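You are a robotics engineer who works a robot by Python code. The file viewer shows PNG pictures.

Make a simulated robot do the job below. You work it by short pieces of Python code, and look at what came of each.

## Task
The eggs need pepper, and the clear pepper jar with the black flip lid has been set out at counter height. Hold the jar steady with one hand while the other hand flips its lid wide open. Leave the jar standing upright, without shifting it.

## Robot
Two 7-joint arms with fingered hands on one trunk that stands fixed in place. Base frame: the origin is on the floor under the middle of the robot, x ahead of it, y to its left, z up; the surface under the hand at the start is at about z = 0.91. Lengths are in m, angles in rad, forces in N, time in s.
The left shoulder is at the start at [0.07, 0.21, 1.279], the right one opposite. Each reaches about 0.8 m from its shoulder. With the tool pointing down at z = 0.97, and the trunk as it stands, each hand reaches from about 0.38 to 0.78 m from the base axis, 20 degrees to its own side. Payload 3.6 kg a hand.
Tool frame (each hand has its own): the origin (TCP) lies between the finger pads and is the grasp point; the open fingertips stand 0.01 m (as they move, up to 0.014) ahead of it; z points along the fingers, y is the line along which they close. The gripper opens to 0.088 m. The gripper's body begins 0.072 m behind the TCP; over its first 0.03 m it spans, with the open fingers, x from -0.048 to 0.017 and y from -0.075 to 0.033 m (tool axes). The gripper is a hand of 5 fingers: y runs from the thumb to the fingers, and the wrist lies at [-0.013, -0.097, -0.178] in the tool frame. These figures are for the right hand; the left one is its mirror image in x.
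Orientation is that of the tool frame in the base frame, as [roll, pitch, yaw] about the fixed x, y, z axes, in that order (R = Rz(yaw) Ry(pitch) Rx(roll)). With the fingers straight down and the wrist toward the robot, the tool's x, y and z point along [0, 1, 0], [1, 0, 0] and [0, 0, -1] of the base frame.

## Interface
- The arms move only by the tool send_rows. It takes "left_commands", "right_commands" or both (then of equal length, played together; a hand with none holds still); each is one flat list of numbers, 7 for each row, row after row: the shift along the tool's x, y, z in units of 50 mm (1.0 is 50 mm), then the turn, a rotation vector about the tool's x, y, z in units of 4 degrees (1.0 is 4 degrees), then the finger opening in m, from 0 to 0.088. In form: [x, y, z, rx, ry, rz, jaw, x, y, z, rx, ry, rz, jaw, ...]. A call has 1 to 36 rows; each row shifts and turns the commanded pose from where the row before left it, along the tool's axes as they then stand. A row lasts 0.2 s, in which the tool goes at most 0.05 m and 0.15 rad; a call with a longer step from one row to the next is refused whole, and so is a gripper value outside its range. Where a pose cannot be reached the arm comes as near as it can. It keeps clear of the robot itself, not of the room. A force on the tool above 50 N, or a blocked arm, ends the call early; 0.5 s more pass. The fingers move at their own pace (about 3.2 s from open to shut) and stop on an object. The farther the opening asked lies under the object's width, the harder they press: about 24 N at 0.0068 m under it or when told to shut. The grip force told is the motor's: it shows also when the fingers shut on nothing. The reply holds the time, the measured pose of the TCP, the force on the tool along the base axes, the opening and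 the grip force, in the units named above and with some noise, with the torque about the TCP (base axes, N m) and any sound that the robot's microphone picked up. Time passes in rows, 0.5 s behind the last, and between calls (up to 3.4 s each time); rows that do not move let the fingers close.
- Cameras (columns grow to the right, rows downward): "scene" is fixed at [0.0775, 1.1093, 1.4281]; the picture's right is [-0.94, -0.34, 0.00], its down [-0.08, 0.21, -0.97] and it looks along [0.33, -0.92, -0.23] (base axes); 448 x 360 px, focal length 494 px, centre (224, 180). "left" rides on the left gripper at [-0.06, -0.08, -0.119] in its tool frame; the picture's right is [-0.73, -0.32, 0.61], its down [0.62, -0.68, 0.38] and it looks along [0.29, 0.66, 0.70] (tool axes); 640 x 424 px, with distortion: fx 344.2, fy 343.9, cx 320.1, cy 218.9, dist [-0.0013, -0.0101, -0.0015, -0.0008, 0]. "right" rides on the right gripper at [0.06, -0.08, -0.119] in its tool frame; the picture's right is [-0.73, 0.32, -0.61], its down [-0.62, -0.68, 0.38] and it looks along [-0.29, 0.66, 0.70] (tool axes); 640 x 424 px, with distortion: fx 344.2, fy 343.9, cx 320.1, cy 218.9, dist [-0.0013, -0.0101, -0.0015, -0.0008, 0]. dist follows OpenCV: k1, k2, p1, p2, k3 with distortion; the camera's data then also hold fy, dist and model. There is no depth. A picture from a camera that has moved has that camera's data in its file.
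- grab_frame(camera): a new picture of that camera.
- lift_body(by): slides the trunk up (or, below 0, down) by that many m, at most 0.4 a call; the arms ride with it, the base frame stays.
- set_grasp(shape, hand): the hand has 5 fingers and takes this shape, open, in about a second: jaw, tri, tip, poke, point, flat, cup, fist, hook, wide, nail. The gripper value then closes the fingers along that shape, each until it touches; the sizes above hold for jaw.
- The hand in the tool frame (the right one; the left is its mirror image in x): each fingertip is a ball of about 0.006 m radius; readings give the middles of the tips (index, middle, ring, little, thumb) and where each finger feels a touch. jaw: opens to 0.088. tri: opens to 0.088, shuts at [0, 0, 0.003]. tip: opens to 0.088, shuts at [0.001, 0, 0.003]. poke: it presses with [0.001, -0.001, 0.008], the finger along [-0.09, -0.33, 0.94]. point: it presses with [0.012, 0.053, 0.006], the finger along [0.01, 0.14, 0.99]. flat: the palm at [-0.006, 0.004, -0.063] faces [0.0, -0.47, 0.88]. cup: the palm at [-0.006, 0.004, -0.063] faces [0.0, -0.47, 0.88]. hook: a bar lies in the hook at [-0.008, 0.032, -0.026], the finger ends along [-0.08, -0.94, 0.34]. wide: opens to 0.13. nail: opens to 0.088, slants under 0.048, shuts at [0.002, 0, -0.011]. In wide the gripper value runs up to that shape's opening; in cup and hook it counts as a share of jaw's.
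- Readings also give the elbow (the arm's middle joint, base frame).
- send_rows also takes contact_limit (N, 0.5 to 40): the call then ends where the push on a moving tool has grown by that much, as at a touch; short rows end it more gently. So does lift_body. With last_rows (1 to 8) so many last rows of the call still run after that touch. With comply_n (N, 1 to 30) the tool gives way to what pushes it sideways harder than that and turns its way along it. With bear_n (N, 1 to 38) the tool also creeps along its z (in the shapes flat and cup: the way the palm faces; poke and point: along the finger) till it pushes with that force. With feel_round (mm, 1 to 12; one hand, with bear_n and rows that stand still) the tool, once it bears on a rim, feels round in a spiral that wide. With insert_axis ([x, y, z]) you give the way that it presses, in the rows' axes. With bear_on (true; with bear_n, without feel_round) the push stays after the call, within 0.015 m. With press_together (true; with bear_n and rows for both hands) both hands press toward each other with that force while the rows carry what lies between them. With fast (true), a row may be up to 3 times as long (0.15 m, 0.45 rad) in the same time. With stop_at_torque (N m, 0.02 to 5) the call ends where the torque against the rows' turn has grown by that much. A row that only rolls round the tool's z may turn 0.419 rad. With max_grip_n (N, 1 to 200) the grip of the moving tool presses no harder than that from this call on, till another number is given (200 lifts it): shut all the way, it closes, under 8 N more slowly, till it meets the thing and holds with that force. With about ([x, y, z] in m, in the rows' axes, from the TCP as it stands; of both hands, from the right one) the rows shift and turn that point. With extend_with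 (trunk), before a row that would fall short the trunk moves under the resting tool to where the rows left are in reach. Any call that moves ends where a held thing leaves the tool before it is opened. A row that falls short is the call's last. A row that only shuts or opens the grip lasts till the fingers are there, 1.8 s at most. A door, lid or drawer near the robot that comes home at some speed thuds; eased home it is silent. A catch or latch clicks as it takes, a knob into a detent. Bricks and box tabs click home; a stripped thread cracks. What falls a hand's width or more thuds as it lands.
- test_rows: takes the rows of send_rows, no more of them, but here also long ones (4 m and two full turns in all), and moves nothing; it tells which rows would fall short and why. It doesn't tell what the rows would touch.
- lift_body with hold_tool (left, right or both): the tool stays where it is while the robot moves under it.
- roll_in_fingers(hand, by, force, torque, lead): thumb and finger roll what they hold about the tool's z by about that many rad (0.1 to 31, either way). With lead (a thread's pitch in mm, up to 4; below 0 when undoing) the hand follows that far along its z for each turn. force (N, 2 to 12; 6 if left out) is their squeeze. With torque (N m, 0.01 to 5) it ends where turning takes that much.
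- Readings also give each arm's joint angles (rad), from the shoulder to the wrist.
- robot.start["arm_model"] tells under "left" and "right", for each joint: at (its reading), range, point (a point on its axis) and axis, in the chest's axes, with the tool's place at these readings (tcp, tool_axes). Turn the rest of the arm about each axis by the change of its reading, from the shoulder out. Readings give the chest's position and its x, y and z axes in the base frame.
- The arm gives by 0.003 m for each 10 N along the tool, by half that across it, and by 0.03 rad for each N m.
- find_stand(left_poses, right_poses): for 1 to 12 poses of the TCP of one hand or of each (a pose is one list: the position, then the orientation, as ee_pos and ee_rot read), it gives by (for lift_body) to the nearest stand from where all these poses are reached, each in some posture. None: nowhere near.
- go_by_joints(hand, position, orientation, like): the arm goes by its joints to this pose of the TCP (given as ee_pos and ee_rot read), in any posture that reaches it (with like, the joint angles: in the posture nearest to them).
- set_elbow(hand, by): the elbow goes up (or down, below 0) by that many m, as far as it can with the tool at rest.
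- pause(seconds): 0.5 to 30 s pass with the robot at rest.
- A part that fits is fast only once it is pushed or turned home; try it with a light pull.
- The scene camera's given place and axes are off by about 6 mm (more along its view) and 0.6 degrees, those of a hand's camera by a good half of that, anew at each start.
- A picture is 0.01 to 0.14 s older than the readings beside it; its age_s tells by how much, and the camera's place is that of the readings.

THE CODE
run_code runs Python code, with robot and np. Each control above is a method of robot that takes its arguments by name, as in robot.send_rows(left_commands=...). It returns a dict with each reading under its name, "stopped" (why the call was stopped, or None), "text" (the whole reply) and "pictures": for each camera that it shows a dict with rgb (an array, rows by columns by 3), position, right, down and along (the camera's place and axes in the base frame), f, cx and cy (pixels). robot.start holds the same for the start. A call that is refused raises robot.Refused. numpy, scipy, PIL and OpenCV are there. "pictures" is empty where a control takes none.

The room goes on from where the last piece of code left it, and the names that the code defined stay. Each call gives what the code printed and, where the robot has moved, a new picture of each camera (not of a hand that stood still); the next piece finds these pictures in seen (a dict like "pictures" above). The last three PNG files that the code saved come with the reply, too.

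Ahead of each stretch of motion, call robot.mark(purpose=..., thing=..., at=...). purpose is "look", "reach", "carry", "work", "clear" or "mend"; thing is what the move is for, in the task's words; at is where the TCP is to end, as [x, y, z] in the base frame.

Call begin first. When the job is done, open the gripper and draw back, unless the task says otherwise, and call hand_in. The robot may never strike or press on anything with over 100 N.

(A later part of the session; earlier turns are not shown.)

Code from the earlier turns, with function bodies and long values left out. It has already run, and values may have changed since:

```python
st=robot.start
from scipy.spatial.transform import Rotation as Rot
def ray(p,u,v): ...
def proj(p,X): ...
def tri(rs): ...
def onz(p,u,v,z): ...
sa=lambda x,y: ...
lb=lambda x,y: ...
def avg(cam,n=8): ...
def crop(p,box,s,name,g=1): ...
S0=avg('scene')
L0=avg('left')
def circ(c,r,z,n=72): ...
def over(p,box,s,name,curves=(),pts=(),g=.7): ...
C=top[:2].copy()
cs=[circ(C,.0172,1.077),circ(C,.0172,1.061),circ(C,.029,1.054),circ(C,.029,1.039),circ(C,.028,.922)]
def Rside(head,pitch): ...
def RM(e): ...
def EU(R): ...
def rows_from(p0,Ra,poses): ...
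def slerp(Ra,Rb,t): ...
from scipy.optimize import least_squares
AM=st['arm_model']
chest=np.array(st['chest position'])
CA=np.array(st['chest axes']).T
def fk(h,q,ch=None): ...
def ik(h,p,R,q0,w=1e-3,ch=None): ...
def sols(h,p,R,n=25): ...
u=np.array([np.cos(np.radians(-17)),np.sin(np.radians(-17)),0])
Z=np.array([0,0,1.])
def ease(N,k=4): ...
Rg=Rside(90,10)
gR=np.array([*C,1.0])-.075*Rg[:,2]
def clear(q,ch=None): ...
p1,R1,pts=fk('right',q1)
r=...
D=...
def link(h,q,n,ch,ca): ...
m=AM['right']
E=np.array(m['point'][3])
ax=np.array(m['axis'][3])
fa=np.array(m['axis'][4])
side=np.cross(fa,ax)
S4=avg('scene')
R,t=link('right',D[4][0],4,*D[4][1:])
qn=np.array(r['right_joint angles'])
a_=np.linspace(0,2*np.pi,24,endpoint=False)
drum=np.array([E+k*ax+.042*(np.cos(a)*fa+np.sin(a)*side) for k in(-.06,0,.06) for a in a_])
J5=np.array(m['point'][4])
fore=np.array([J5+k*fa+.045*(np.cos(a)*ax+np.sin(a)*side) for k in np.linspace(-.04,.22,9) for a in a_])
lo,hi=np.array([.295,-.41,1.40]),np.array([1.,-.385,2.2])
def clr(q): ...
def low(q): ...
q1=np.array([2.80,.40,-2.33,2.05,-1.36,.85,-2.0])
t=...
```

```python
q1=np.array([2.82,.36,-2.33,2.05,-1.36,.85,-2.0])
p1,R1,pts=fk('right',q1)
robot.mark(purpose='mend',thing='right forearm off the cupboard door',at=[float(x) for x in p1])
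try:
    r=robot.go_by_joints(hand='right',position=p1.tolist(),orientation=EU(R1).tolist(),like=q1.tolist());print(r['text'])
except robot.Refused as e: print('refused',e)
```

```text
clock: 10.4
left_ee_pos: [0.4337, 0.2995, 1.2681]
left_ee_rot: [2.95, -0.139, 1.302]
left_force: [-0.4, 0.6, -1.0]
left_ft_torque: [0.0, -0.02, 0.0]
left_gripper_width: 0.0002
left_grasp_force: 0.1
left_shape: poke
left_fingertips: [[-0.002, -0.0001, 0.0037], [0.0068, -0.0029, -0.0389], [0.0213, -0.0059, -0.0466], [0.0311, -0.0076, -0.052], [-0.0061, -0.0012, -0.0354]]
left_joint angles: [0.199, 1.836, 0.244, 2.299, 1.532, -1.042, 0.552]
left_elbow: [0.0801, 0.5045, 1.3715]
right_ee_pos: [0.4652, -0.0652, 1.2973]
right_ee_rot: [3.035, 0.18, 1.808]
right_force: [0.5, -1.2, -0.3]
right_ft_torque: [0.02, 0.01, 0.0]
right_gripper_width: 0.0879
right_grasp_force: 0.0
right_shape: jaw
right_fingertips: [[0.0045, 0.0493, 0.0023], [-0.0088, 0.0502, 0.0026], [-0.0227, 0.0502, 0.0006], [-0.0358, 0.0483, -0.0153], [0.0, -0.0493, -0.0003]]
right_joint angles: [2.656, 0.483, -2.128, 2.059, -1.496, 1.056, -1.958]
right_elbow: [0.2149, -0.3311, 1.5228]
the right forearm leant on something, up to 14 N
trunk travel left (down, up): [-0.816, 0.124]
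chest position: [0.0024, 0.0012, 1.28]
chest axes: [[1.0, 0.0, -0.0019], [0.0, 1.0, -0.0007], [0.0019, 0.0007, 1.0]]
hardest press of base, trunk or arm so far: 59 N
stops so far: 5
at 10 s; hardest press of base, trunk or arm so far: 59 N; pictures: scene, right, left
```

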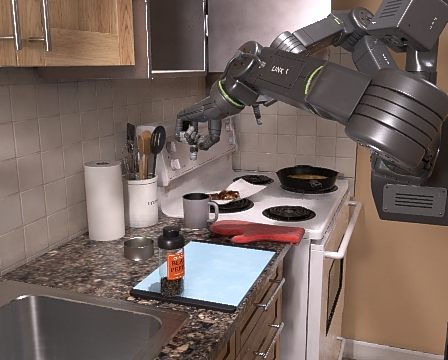

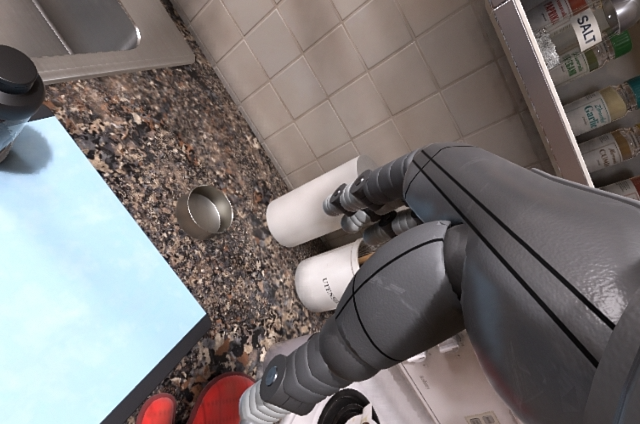

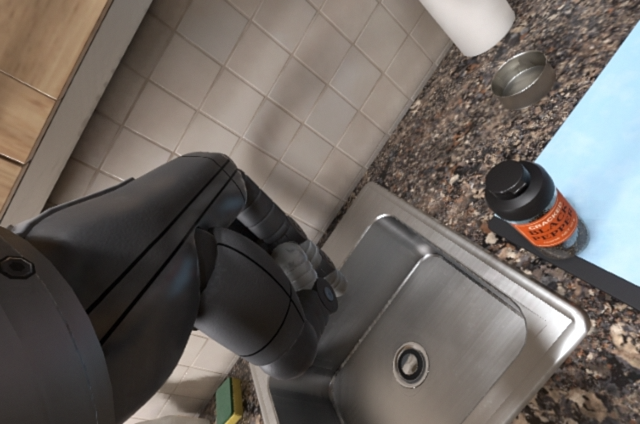

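```python
W6=np.array(m['point'][5]);w6=np.array(m['tool_axes'])@(W6-np.array(m['tcp']));print(w6)
lo,hi=np.array([.29,-.43,1.395]),np.array([1.,-.38,2.2])
def arm4(W,j3,ch=chest):
    def f(x):
        R,t=link('right',[x[0],x[1],j3,x[2]],4,ch,CA.T);return R@W6+t-W
    s=least_squares(f,[-j3*.9,.6,1.9],bounds=([-1.15,-.4,.03],[2.96,1.57,2.51]),max_nfev=30)
    return (np.array([s.x[0],s.x[1],j3,s.x[2]]) if s.cost<1e-6 else None)
def worst(W):
    v=[clr(q) for q in (arm4(W,j) for j in np.arange(-2.35,-1.2,.1)) if q is not None]
    return min(v) if v else np.nan
qn=np.array(r['right_joint angles']);print(fk('right',qn)[2][5],clr(qn))
for x in (.34,.39,.44):
    print('x',x,' y=-.1 -.15 -.2 -.25 -.3')
    for z in (1.45,1.38,1.31,1.24,1.17,1.10):
        print(z,np.array([worst(np.array([x,y,z])) for y in (-.1,-.15,-.2,-.25,-.3)]).round(3))
```

```text
[-0.0127 -0.0969 -0.1778]
[ 0.3465 -0.076   1.4634] 0.015751102455756567
x 0.34  y=-.1 -.15 -.2 -.25 -.3
1.45 [0. 0. 0. 0. 0.]
1.38 [0. 0. 0. 0. 0.]
1.31 [0.    0.    0.    0.015 0.037]
1.24 [0.    0.    0.    0.052 0.084]
1.17 [0.02  0.    0.024 0.063 0.105]
1.1 [0.069 0.043 0.048 0.072 0.107]
x 0.39  y=-.1 -.15 -.2 -.25 -.3
1.45 [0. 0. 0. 0. 0.]
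1.38 [0. 0. 0. 0. 0.]
1.31 [0.    0.    0.    0.    0.015]
1.24 [0.    0.    0.    0.016 0.054]
1.17 [0.022 0.    0.    0.041 0.065]
1.1 [0.068 0.038 0.037 0.045 0.078]
x 0.44  y=-.1 -.15 -.2 -.25 -.3
1.45 [0. 0. 0. 0. 0.]
1.38 [0. 0. 0. 0. 0.]
1.31 [0. 0. 0. 0. 0.]
1.24 [0.    0.    0.    0.    0.019]
1.17 [0.035 0.003 0.    0.015 0.043]
1.1 [0.077 0.047 0.032 0.035 0.045]
at 10 s; hardest press of base, trunk or arm so far: 59 N; pictures: none, as the robot has not moved
```

```python
print('counter edge',onz(S0,215,358,.91),onz(S0,280,256,.91),onz(L0,640,345,.91),onz(L0,500,418,.91),'stove corner',onz(S0,322,238,.92),'mitt',onz(S0,305,230,.945))
boxes=[(np.array([.34,-.4,0]),np.array([1,1.5,.925])),(np.array([.31,-.45,0]),np.array([.6,-.22,.95])),(np.array([.27,-1.2,0]),np.array([1,-.25,.93])),(np.array([.2,-1.2,0]),np.array([1,-.27,.89]))]
def clr2(q,ch):
    R,t=link('right',q,4,ch,CA.T);X=np.r_[drum,fore]@R.T+t
    return np.linalg.norm(X-np.clip(X,lo,hi),axis=1).min(),min(np.linalg.norm(X-np.clip(X,a,b),axis=1).min() for a,b in boxes)
pr,Rr=np.array(r['right_ee_pos']),RM(r['right_ee_rot'])
for drop in (.10,.13,.16):
  for pit in (10,20):
    ch=chest-drop*Z;Rg=Rside(90,pit);G=np.array([*C,1.0]);gR=G-.075*Rg[:,2];p0=pr-drop*Z
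    path=[(p0+(gR-p0)*t,slerp(Rr,Rg,t)) for t in np.linspace(0,1,11)]+[(G,Rg)]
    out=[];q=qn.copy();el=[]
    for p,R in path:
        v=np.array([clr2(q_,ch) for q_ in (arm4(p+R@w6,j,ch) for j in np.arange(-2.35,0.3,.15)) if q_ is not None]);out.append(v.min(0))
        q,e=ik('right',p,R,q,ch=ch);el.append(np.r_[q,fk('right',q,ch)[2][3]])
    print(drop,pit);print(np.array(out).T.round(3))
    if drop==.13: print(np.array(el).round(2))
```

```text
counter edge [0.366  0.3629 0.91  ] [ 0.372  -0.1574  0.91  ] [0.3805 0.1987 0.91  ] [0.3817 0.3699 0.91  ] stove corner [ 0.2816 -0.3167  0.92  ] mitt [ 0.3308 -0.2998  0.945 ]
0.1 10
[[0.004 0.004 0.    0.003 0.004 0.011 0.023 0.044 0.073 0.107 0.145 0.2  ]
 [0.1   0.08  0.057 0.032 0.01  0.    0.    0.    0.    0.    0.    0.   ]]
0.1 20
[[0.004 0.003 0.001 0.006 0.005 0.013 0.023 0.044 0.062 0.088 0.12  0.186]
 [0.1   0.082 0.062 0.042 0.021 0.    0.    0.    0.    0.    0.    0.   ]]
0.13 10
[[0.021 0.016 0.022 0.017 0.017 0.029 0.035 0.056 0.083 0.111 0.146 0.201]
 [0.071 0.054 0.035 0.015 0.    0.    0.    0.    0.    0.    0.    0.   ]]
[[ 2.65  0.48 -2.13  2.05 -1.5   1.05 -1.96  0.22 -0.33  1.39]
 [ 2.59  0.51 -2.13  2.05 -1.54  0.95 -1.85  0.23 -0.34  1.38]
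 [ 2.52  0.53 -2.13  2.06 -1.6   0.85 -1.73  0.24 -0.35  1.36]
 [ 2.43  0.56 -2.13  2.06 -1.7   0.74 -1.59  0.26 -0.35  1.35]
 [ 2.33  0.58 -2.11  2.06 -1.85  0.65 -1.42  0.28 -0.36  1.32]
 [ 2.19  0.62 -2.06  2.06 -2.03  0.58 -1.24  0.29 -0.37  1.29]
 [ 2.01  0.64 -1.96  2.04 -2.24  0.55 -1.06  0.31 -0.37  1.25]
 [ 1.8   0.66 -1.84  2.01 -2.45  0.51 -0.91  0.33 -0.38  1.2 ]
 [ 1.57  0.65 -1.7   1.96 -2.64  0.48 -0.79  0.33 -0.37  1.15]
 [ 1.34  0.61 -1.54  1.89 -2.83  0.42 -0.7   0.33 -0.36  1.09]
 [ 1.04  0.52 -1.28  1.8  -2.86  0.36 -0.83  0.32 -0.34  1.01]
 [ 0.92  0.26 -1.17  1.64 -2.86  0.44 -1.02  0.32 -0.26  0.97]]
0.13 20
[[0.021 0.017 0.021 0.016 0.02  0.024 0.04  0.051 0.07  0.095 0.124 0.188]
 [0.071 0.056 0.039 0.021 0.002 0.    0.    0.    0.    0.    0.    0.   ]]
[[ 2.65  0.48 -2.13  2.05 -1.5   1.05 -1.96  0.22 -0.33  1.39]
 [ 2.59  0.5  -2.13  2.05 -1.53  0.96 -1.86  0.23 -0.33  1.38]
 [ 2.53  0.51 -2.13  2.04 -1.58  0.87 -1.75  0.24 -0.34  1.37]
 [ 2.46  0.52 -2.13  2.04 -1.66  0.78 -1.62  0.26 -0.34  1.36]
 [ 2.37  0.54 -2.12  2.04 -1.77  0.69 -1.47  0.27 -0.35  1.34]
 [ 2.27  0.55 -2.09  2.03 -1.92  0.62 -1.31  0.29 -0.35  1.31]
 [ 2.13  0.57 -2.03  2.01 -2.09  0.58 -1.14  0.31 -0.35  1.28]
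 [ 1.96  0.59 -1.94  1.99 -2.28  0.55 -0.99  0.32 -0.36  1.24]
 [ 1.78  0.59 -1.83  1.95 -2.46  0.53 -0.86  0.34 -0.36  1.2 ]
 [ 1.58  0.57 -1.71  1.9  -2.64  0.5  -0.75  0.34 -0.35  1.15]
 [ 1.38  0.53 -1.58  1.83 -2.8   0.46 -0.67  0.34 -0.34  1.1 ]
 [ 1.25  0.31 -1.49  1.67 -2.86  0.53 -0.74  0.36 -0.28  1.06]]
0.16 10
[[0.036 0.04  0.036 0.04  0.038 0.042 0.05  0.071 0.09  0.117 0.149 0.203]
 [0.043 0.027 0.011 0.    0.    0.    0.    0.    0.    0.    0.    0.   ]]
0.16 20
[[0.036 0.038 0.037 0.036 0.039 0.043 0.052 0.063 0.081 0.103 0.129 0.19 ]
 [0.043 0.03  0.016 0.001 0.    0.    0.    0.    0.    0.    0.    0.   ]]
at 10 s; hardest press of base, trunk or arm so far: 59 N; pictures: none, as the robot has not moved
```

```python
robot.mark(purpose='reach',thing='pepper jar',at=[float(x) for x in pr-.15*Z])
r=robot.lift_body(by=-0.15);print(r['text'])
ch=np.array(r['chest position'])
pr,Rr=np.array(r['right_ee_pos']),RM(r['right_ee_rot']);pl,Rl=np.array(r['left_ee_pos']),RM(r['left_ee_rot'])
TIP=np.array(r['left_fingertips'][0])
Rg=Rside(90,15);gR=np.array([*C,1.0])-.075*Rg[:,2]
Rp=Rside(-33,16);gL=np.array([*C,1.072])-.07*u-Rp@TIP
ts=ease(20)
posR=[(pr+(gR-pr)*t,slerp(Rr,Rg,t),.088) for t in ts]+[(gR+Rg[:,2]*d,Rg,.088) for d in (.02,.04,.06,.085)]
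tip=np.array([*C,1.067])-.025*u
posL=[(pl+(gL-pl)*t,slerp(Rl,Rp,t),0.) for t in ts]+[(tip+d-Rp@TIP,Rp,0) for d in (0*u,.02*Z,.025*Z+.03*u,.02*Z+.06*u)]
print(robot.test_rows(left_commands=rows_from(pl,Rl,posL),right_commands=rows_from(pr,Rr,posR))['text'])
q=np.array(r['left_joint angles'])
for p,R,_ in posL[::2]:
    q,e=ik('left',p,R,q,ch=ch);print(q.round(2),round(e,4),fk('left',q,ch)[2][3].round(2),fk('left',q,ch)[2][5].round(2))
```

```text
clock: 12.7
left_ee_pos: [0.4318, 0.2987, 1.1209]
left_ee_rot: [2.95, -0.139, 1.302]
left_force: [0.2, 0.7, 0.0]
left_ft_torque: [0.0, 0.02, -0.01]
left_gripper_width: 0.0002
left_grasp_force: 0.0
left_shape: poke
left_fingertips: [[-0.002, -0.0001, 0.0037], [0.0068, -0.0029, -0.0389], [0.0213, -0.0059, -0.0466], [0.0311, -0.0076, -0.052], [-0.0061, -0.0012, -0.0354]]
left_joint angles: [0.199, 1.84, 0.25, 2.299, 1.536, -1.042, 0.553]
left_elbow: [0.081, 0.5029, 1.2205]
right_ee_pos: [0.4647, -0.0647, 1.1498]
right_ee_rot: [3.035, 0.18, 1.808]
right_force: [0.6, 0.3, 0.4]
right_ft_torque: [-0.01, 0.01, 0.01]
right_gripper_width: 0.0879
right_grasp_force: 0.0
right_shape: jaw
right_fingertips: [[0.0045, 0.0493, 0.0023], [-0.0088, 0.0502, 0.0026], [-0.0227, 0.0502, 0.0006], [-0.0358, 0.0483, -0.0153], [0.0, -0.0493, -0.0003]]
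right_joint angles: [2.66, 0.483, -2.128, 2.056, -1.487, 1.058, -1.965]
right_elbow: [0.2158, -0.331, 1.3706]
trunk travel left (down, up): [-0.666, 0.274]
chest position: [0.0026, 0.0012, 1.1289]
chest axes: [[1.0, 0.0, -0.0018], [0.0, 1.0, -0.0009], [0.0018, 0.0009, 1.0]]
hardest press of base, trunk or arm so far: 59 N
stops so far: 5
every row is in reach
left fingertips at the last pose, as now bent (base frame): [[0.578, 0.162, 1.086], [0.548, 0.185, 1.106], [0.547, 0.189, 1.122], [0.545, 0.192, 1.133], [0.547, 0.184, 1.093]]
right fingertips at the last pose, as now bent (base frame): [[0.596, 0.183, 0.998], [0.597, 0.181, 0.984], [0.597, 0.174, 0.972], [0.595, 0.155, 0.963], [0.497, 0.181, 0.994]]
[ 0.19  1.83  0.25  2.3   1.53 -1.03  0.54] 0.0 [0.08 0.5  1.22] [0.3  0.32 1.28]
[ 0.23  1.76  0.22  2.33  1.47 -1.01  0.45] 0.0 [0.08 0.51 1.2 ] [0.3  0.32 1.26]
[ 0.23  1.55  0.25  2.38  1.36 -1.03  0.24] 0.0 [0.1  0.52 1.14] [0.29 0.33 1.24]
[ 0.16  1.38  0.32  2.41  1.33 -0.99 -0.05] 0.0 [0.1  0.51 1.09] [0.29 0.33 1.22]
[ 0.1   1.27  0.35  2.4   1.38 -0.9  -0.38] 0.0 [0.1  0.51 1.05] [0.3  0.34 1.2 ]
[ 0.09  1.19  0.31  2.37  1.52 -0.83 -0.77] 0.0 [0.11 0.5  1.03] [0.31 0.35 1.18]
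[ 0.15  1.09  0.24  2.3   1.68 -0.86 -1.19] 0.0 [0.12 0.49 1.  ] [0.33 0.36 1.16]
[ 0.23  0.99  0.17  2.22  1.83 -0.96 -1.56] 0.0 [0.14 0.47 0.97] [0.35 0.36 1.15]
[ 0.32  0.91  0.1   2.13  1.92 -1.09 -1.86] 0.0 [0.16 0.45 0.96] [0.37 0.37 1.14]
[ 0.37  0.87  0.06  2.08  1.96 -1.17 -2.  ] 0.0 [0.17 0.45 0.96] [0.39 0.37 1.14]
[ 0.54  0.79 -0.09  1.93  1.89 -1.19 -2.05] 0.0 [0.21 0.43 0.96] [0.43 0.35 1.13]
[ 0.71  0.73 -0.18  1.82  1.86 -1.23 -2.02] 0.0 [0.24 0.41 0.97] [0.46 0.34 1.16]
at 13 s; hardest press of base, trunk or arm so far: 59 N; pictures: scene, right, left
```

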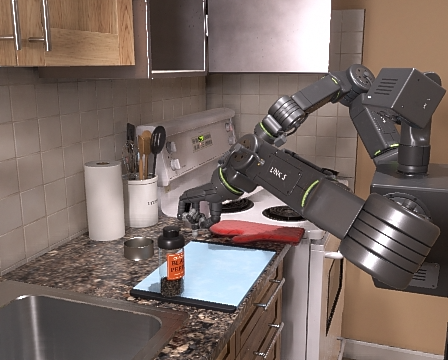

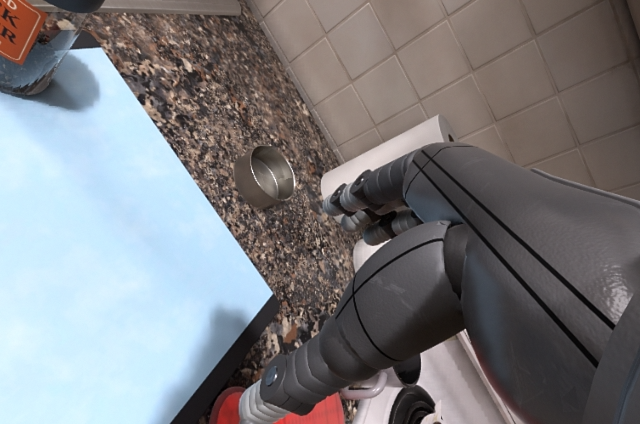

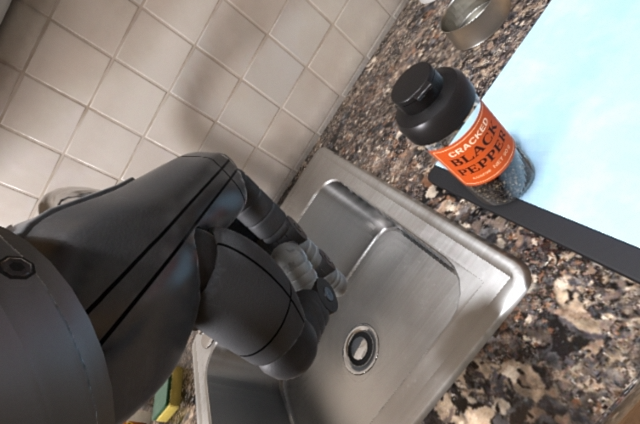

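```python
L5=avg('left');R5=avg('right',4);S5=avg('scene')
crop(L5,(380,50,490,160),9,'a.png',.55)
over(L5,(380,50,550,220),6,'b.png',cs)
crop(S5,(0,0,448,360),3,'c.png',.9)
```

```text
at 13 s; hardest press of base, trunk or arm so far: 59 N; pictures: a.png, b.png, c.png
```

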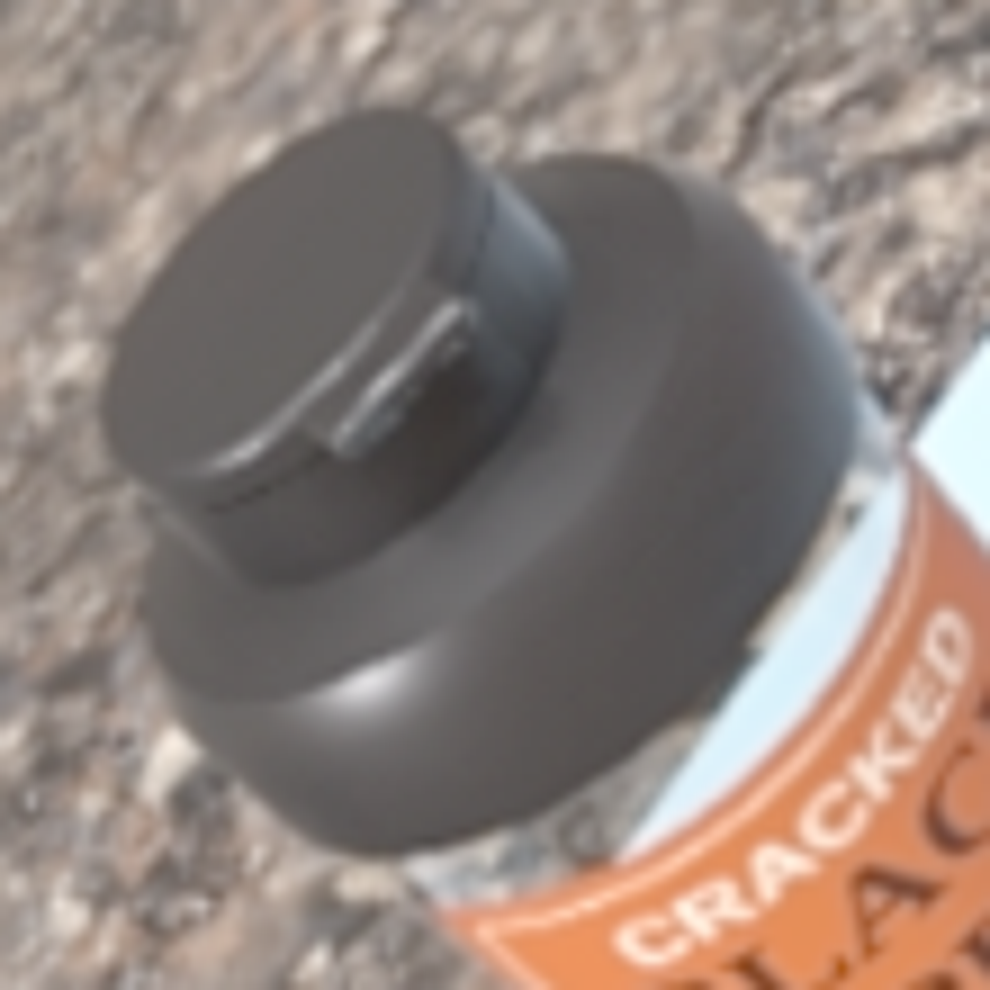

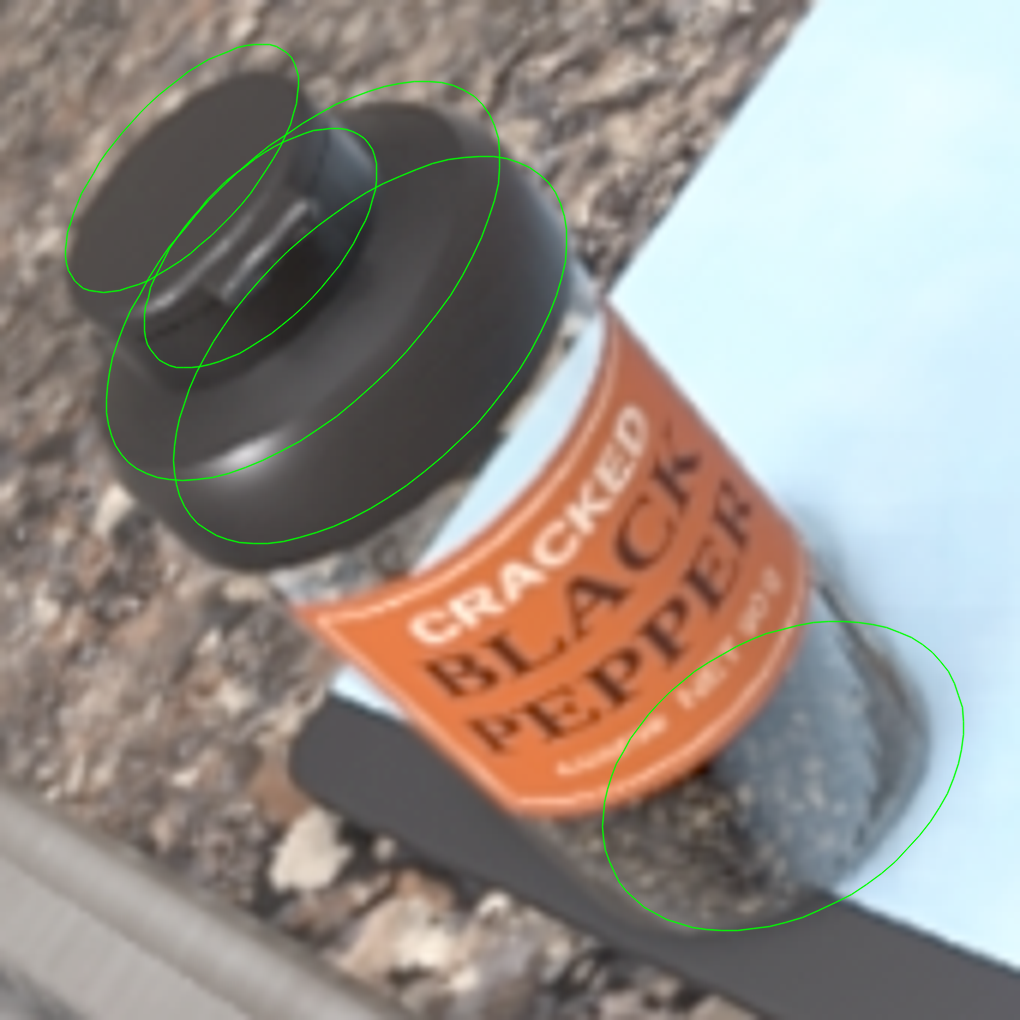

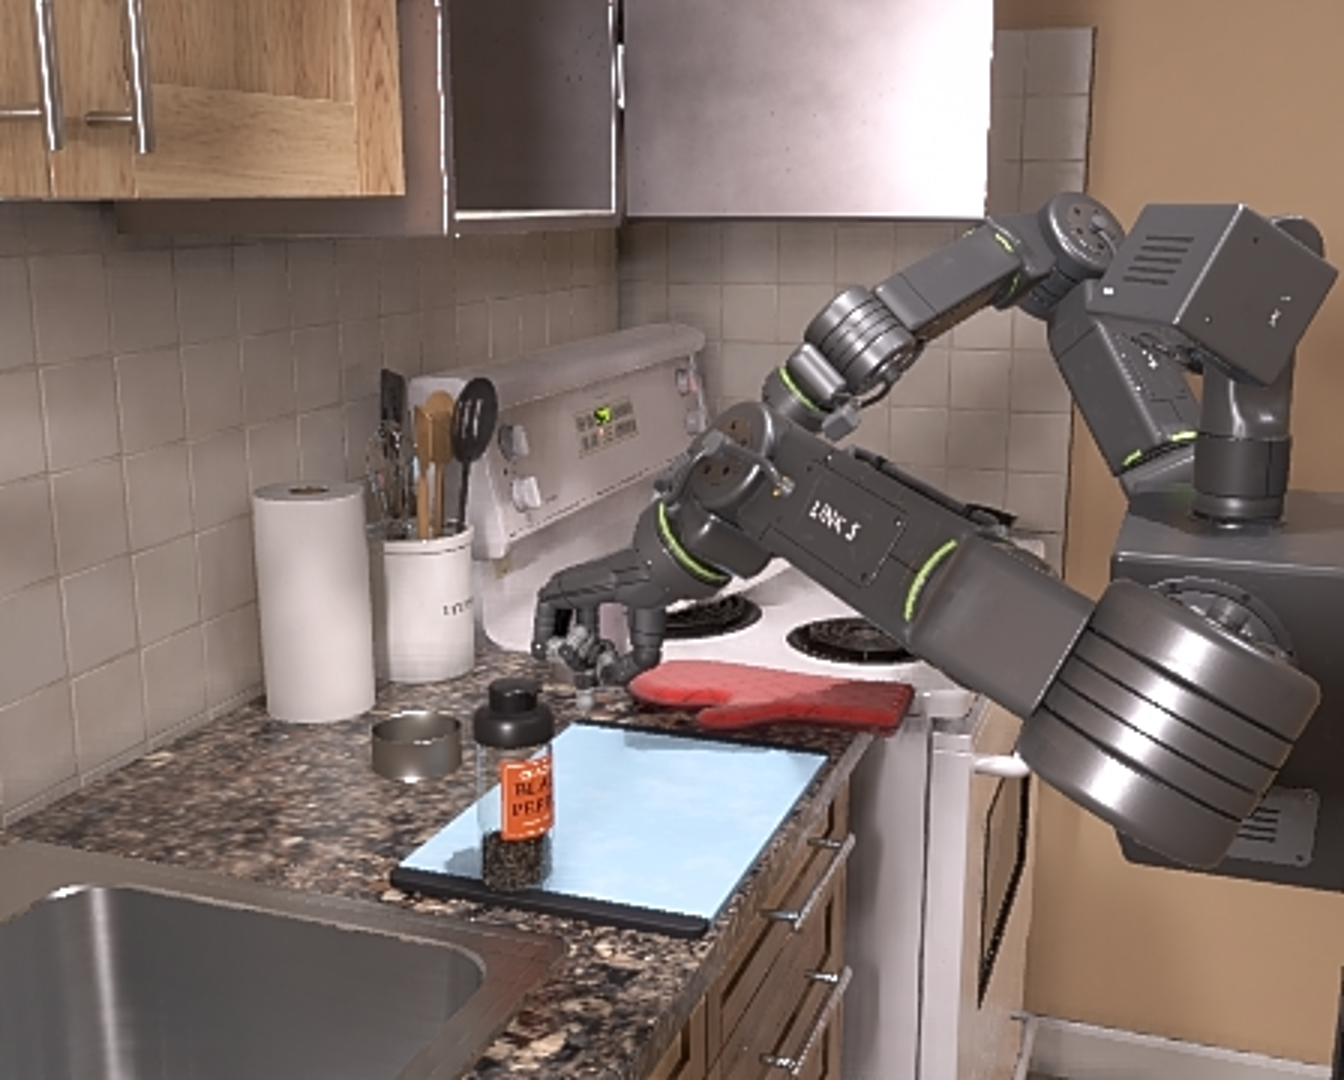

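```python
cmd={'left':(pl,Rl),'right':(pr,Rr)}
def short(r,h=('left','right')):
    for l in r['text'].split('\n'):
        if any(k in l for k in ('shape','trunk travel','joints allow','chest axes')): continue
        if l.startswith(('left_','right_')) and not l.startswith(tuple(h)): continue
        print(l)
ts=ease(15,3)
posR=[(pr+(gR-pr)*t,slerp(Rr,Rg,t),.088) for t in ts*.75]
posL=[(pl+(gL-pl)*t,slerp(Rl,Rp,t),0.) for t in ts*.75]
robot.mark(purpose='reach',thing='pepper jar',at=[float(x) for x in gR])
r=robot.send_rows(left_commands=rows_from(pl,Rl,posL),right_commands=rows_from(pr,Rr,posR));short(r)
print(posL[-1][0],posR[-1][0])
```

```text
clock: 17.0
left_ee_pos: [0.4642, 0.2203, 1.0846]
left_ee_rot: [2.657, -1.027, 0.256]
left_force: [0.1, 0.4, -0.9]
left_ft_torque: [0.02, 0.02, -0.01]
left_gripper_width: 0.0002
left_grasp_force: 0.0
left_fingertips: [[-0.002, -0.0001, 0.0037], [0.0068, -0.0029, -0.0389], [0.0213, -0.0059, -0.0466], [0.0311, -0.0076, -0.052], [-0.0061, -0.0012, -0.0354]]
left_joint angles: [0.175, 1.038, 0.215, 2.279, 1.756, -0.899, -1.375]
left_elbow: [0.1239, 0.4758, 0.9866]
right_ee_pos: [0.5263, 0.0581, 1.0483]
right_ee_rot: [3.039, -0.937, 1.698]
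right_force: [-0.1, -0.1, -0.2]
right_ft_torque: [0.01, 0.04, 0.06]
right_gripper_width: 0.0879
right_grasp_force: 0.0
right_fingertips: [[0.0045, 0.0493, 0.0023], [-0.0088, 0.0502, 0.0026], [-0.0227, 0.0502, 0.0006], [-0.0358, 0.0483, -0.0153], [0.0, -0.0493, -0.0003]]
right_joint angles: [1.827, 0.632, -1.843, 1.99, -2.416, 0.517, -0.895]
right_elbow: [0.327, -0.3674, 1.1901]
chest position: [0.0029, -0.0002, 1.1295]
hardest press of base, trunk or arm so far: 59 N
stops so far: 5
[0.4648 0.2206 1.0864] [0.5252 0.0589 1.052 ]
at 17 s; hardest press of base, trunk or arm so far: 59 N; pictures: scene, right, left
```

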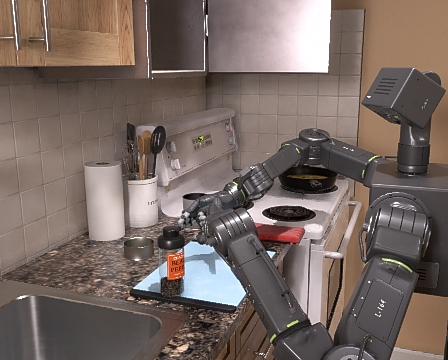

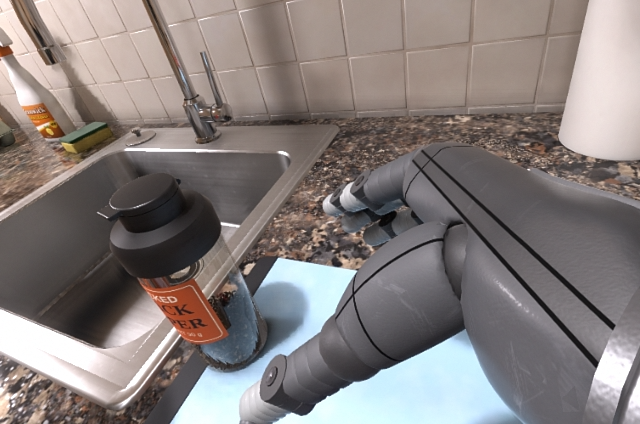

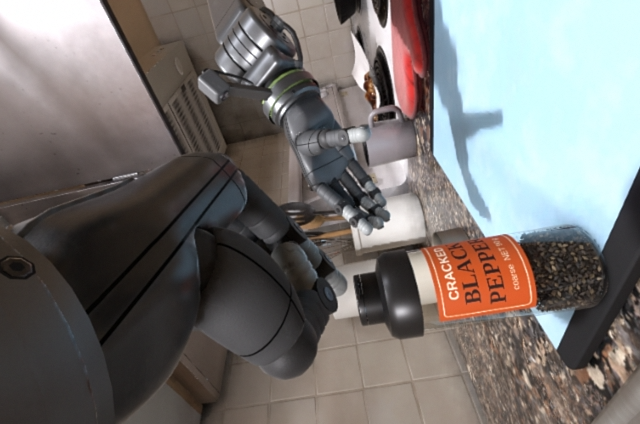

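```python
cmd={'left':posL[-1][:2],'right':posR[-1][:2]}
L6=avg('left');R6=avg('right')
crop(L6,(310,215,620,365),4,'a.png',.65)
crop(R6,(85,160,285,380),5,'b.png',.6)
crop(L6,(320,240,440,350),9,'c.png',.5)
def ikm(h,p,R,q0,mg,ch):
    rg=np.array(AM[h]['range'])+[mg,-mg]
    def f(q):
        a,b,_=fk(h,q,ch);return np.r_[(a-p),.3*Rot.from_matrix(R.T@b).as_rotvec(),1e-3*(q-q0)]
    s=least_squares(f,np.clip(q0,rg[:,0]+1e-3,rg[:,1]-1e-3),bounds=(rg[:,0],rg[:,1]),max_nfev=60)
    return s.x,np.linalg.norm(s.fun[:6])
for head in (90,100):
  for pit in (15,22,30):
   for mg in (.1,.35):
    Rx=Rside(head,pit);G=np.array([*C,1.005]);g=G-.06*Rx[:,2];p0,Ra=cmd['right'];q=np.array(r['right_joint angles']);mn=1
    for p,R in [(p0+(g-p0)*t,slerp(Ra,Rx,t)) for t in np.linspace(0,1,7)]+[(g+(G-g)*t,Rx) for t in (.33,.66,1)]:
        q,e=ikm('right',p,R,q,mg,ch);mn=min(mn,clr2(q,ch)[1])
    print(head,pit,mg,q.round(2),round(e,4),fk('right',q,ch)[2][3].round(3),round(mn,3))
```

```text
90 15 0.1 [ 1.06  0.28 -1.23  1.69 -2.76  0.55 -1.02] 0.0 [ 0.338 -0.269  0.99 ] 0.0
90 15 0.35 [ 0.71  0.05 -0.74  1.66 -2.51  0.75 -1.77] 0.0123 [ 0.286 -0.207  0.909] 0.0
90 22 0.1 [ 1.36  0.31 -1.54  1.69 -2.76  0.57 -0.74] 0.0 [ 0.364 -0.277  1.067] 0.05
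90 22 0.35 [ 0.96  0.2  -1.01  1.66 -2.51  0.75 -1.48] 0.0134 [ 0.329 -0.246  0.967] 0.0
90 30 0.1 [ 1.57  0.28 -1.72  1.69 -2.63  0.59 -0.71] 0.0 [ 0.373 -0.267  1.125] 0.11
90 30 0.35 [ 1.26  0.27 -1.34  1.67 -2.51  0.76 -1.18] 0.0053 [ 0.361 -0.264  1.044] 0.023
100 15 0.1 [ 1.35  0.33 -1.57  1.58 -2.64  0.22 -0.85] 0.0 [ 0.362 -0.283  1.064] 0.046
100 15 0.35 [ 1.3   0.33 -1.51  1.58 -2.51  0.24 -1.02] 0.0 [ 0.359 -0.283  1.052] 0.033
100 22 0.1 [ 1.49  0.32 -1.69  1.59 -2.53  0.27 -0.88] 0.0 [ 0.369 -0.279  1.102] 0.086
100 22 0.35 [ 1.48  0.32 -1.67  1.59 -2.5   0.28 -0.92] 0.0 [ 0.368 -0.28   1.098] 0.082
100 30 0.1 [ 1.65  0.28 -1.82  1.59 -2.39  0.31 -0.93] 0.0 [ 0.372 -0.268  1.146] 0.109
100 30 0.35 [ 1.65  0.28 -1.82  1.59 -2.39  0.31 -0.93] 0.0 [ 0.372 -0.268  1.146] 0.109
at 17 s; hardest press of base, trunk or arm so far: 59 N; pictures: a.png, b.png, c.png
```

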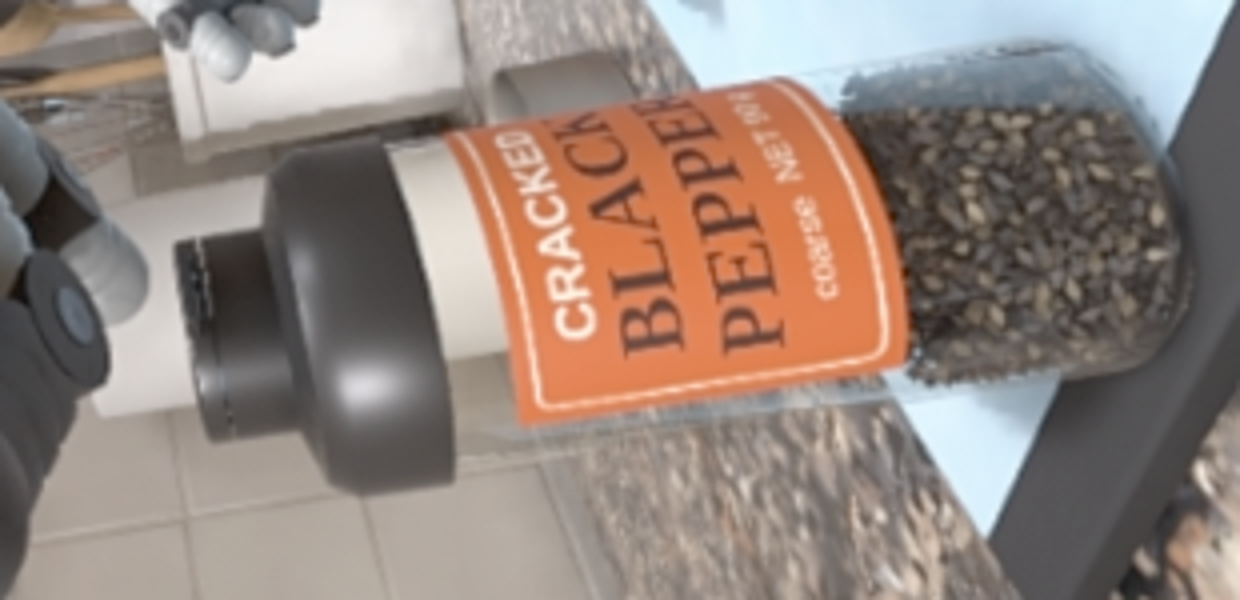

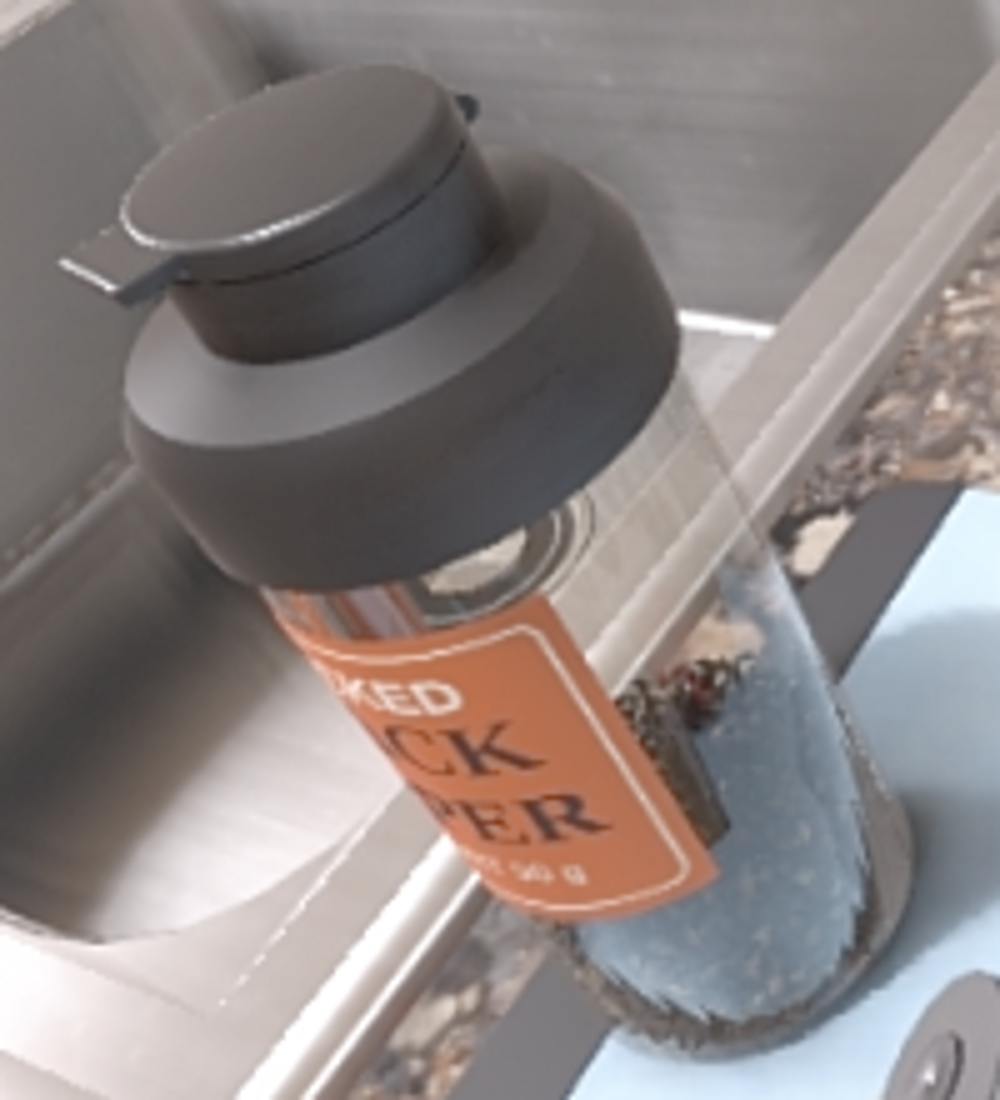

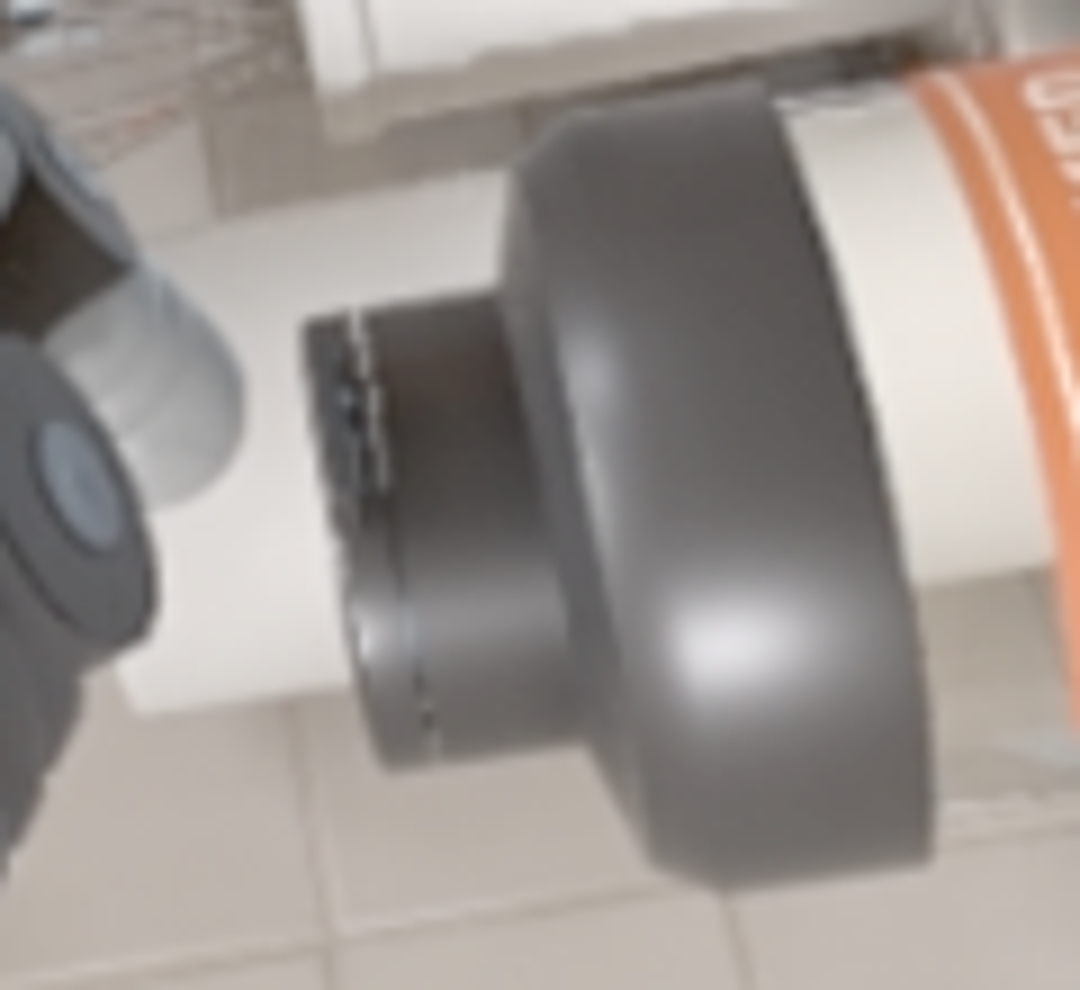

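```python
def px(pts,o,s): return np.array(pts,float)/s+np.array(o)-.5
fR=lambda p:px(p,(85,160),5);fL=lambda p:px(p,(320,240),9);f5=lambda p:px(p,(380,50),9)
obs=[(R6,'top',fR([(120,212),(160,152),(215,113),(280,84),(375,64),(430,78)])),
(R6,'seam',fR([(215,285),(280,274),(350,245),(420,200),(466,145)])),
(R6,'neck',fR([(225,360),(280,364),(350,345),(420,315),(480,270),(508,228)])),
(R6,'cap',fR([(262,588),(330,591),(420,574),(500,538),(580,488),(650,420),(680,360)])),
(L6,'top',fL([(303,322),(385,772),(340,570)])),(L6,'seam',fL([(355,312),(400,570),(435,765)])),
(L6,'neck',fL([(500,292),(540,480),(575,650),(588,738)])),(L6,'cap',fL([(765,85),(830,260),(885,450),(920,640),(932,858)])),
(L5,'top',f5([(102,410),(135,315),(230,200),(320,130),(400,110)])),(L5,'seam',f5([(215,512),(265,492),(485,245),(493,205)])),
(L5,'neck',f5([(280,585),(370,562),(470,480),(545,365),(570,270)])),(L5,'cap',f5([(390,858),(520,820),(660,728),(780,595),(858,430)]))]
sil=[(L6,0,fL([(330,317),(480,294),(410,768),(570,742)])),(L6,1,fL([(640,103),(750,84),(760,886),(910,864)])),
(R6,0,fR([(178,305),(200,340),(480,165),(500,205)])),(R6,2,fR([(270,610),(400,770),(500,900),(690,395),(770,540)])),(L6,2,px([(450,133),(600,106),(770,77)],(310,215),4))]
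def res(x):
    c=x[:2];rr=x[2:5];zz=dict(top=x[5],seam=x[6],neck=x[7],cap=x[8]);out=[]
    for p,k,q in obs:
        off=x[9:12] if p is R6 else (x[12:15] if p is L5 else -x[9:12])
        cv=proj(p,circ(c,rr[1] if k=='cap' else rr[0],zz[k],720)+off)
        for a in q:
            i=np.argmin(np.linalg.norm(cv[:-1]-a,axis=1));t=cv[i+1]-cv[i];t/=np.linalg.norm(t);d=a-cv[i];out.append(t[0]*d[1]-t[1]*d[0])
    for p,k,q in sil:
        off=x[9:12] if p is R6 else -x[9:12]
        for a in q:
            o,d=ray(p,*a);d2=d[:2]/np.linalg.norm(d[:2]);v=c+off[:2]-o[:2]
            out.append((abs(d2[0]*v[1]-d2[1]*v[0])-rr[k])*344/np.linalg.norm(v))
    return np.r_[out,x[9:15]/.004]
s=least_squares(res,[*C,.017,.029,.028,1.075,1.071,1.06,1.037,0,0,0,0,0,0],x_scale=.001,diff_step=None)
print(s.x,np.abs(s.fun).max(),s.fun.std());X=s.x
print('tab',tri([ray(R6,*fR([(60,262)])[0]),ray(L5,*f5([(335,443)])[0])]),tri([ray(R6,*fR([(117,294)])[0]),ray(L5,*f5([(455,302)])[0])]))
cR=X[:2]+X[9:11]
for z in (X[6]+X[11]+.002,):
    A=[onz(R6,*fR([q])[0],z) for q in [(58,262),(117,295),(172,262)]];print([a[:2]-cR for a in A])
    mid=(A[0]+A[1])[:2]/2-cR;print(np.linalg.norm(mid),np.degrees(np.arctan2(-mid[1],-mid[0])))
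print('tab low',onz(R6,*fR([(125,305)])[0],X[6]+X[11])[:2]-cR,'hinge',onz(R6,*fR([(468,107)])[0],X[6]+X[11])[:2]-cR)
c5=X[:2]+X[12:14];A=[onz(L5,*f5([q])[0],X[6]+X[14]+.002) for q in [(335,443),(455,302)]];mid=(A[0]+A[1])[:2]/2-c5;print([a[:2]-c5 for a in A],np.linalg.norm(mid),np.degrees(np.arctan2(-mid[1],-mid[0])))
def tips(r,h): return np.array(r[h+'_ee_pos'])+np.array(r[h+'_fingertips'])@RM(r[h+'_ee_rot']).T
def ball(p,c,rad=.006):
    d=c-p['position'];d/=np.linalg.norm(d);a=np.cross(d,[.3,.2,1]);a/=np.linalg.norm(a);b=np.cross(d,a)
    return np.array([c+rad*(np.cos(t)*a+np.sin(t)*b) for t in np.linspace(0,2*np.pi,40)])
def jar(c,dz=0): return [circ(c,X[2],X[5]+dz),circ(c,X[2],X[7]+dz),circ(c,X[3],X[8]+dz),circ(c,X[4],.925+dz)]
over(R6,(80,150,400,424),4,'a.png',jar(cR,X[11])+[ball(R6,c) for c in tips(r,'right')])
over(L6,(290,100,470,350),5,'b.png',jar(X[:2]-X[9:11],-X[11])+[ball(L6,c) for c in list(tips(r,'right'))+[tips(r,'left')[0]]])
```

```text
[ 0.5482  0.1653  0.0178  0.0303  0.0283  1.0778  1.0728  1.0616  1.0388 -0.0023 -0.002   0.0024  0.003   0.0069 -0.0068] 2.0791004916405216 0.656169164067595
tab (array([0.5285, 0.1855, 1.074 ]), [np.float64(0.001717768666189308), np.float64(0.0017177686661891348)]) (array([0.5257, 0.1726, 1.0735]), [np.float64(0.001333478975893973), np.float64(0.0013334789758940443)])
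[array([-0.0183,  0.0185]), array([-0.022 ,  0.0039]), array([-0.0162,  0.0019])]
0.023064612174970158 -29.018227156831898
tab low [-0.0214  0.0051] hinge [ 0.0172 -0.0099]
[array([-0.0168,  0.0107]), array([-0.0196, -0.0024])] 0.018674191233761354 -12.833034683968457
at 17 s; hardest press of base, trunk or arm so far: 59 N; pictures: a.png, b.png
```

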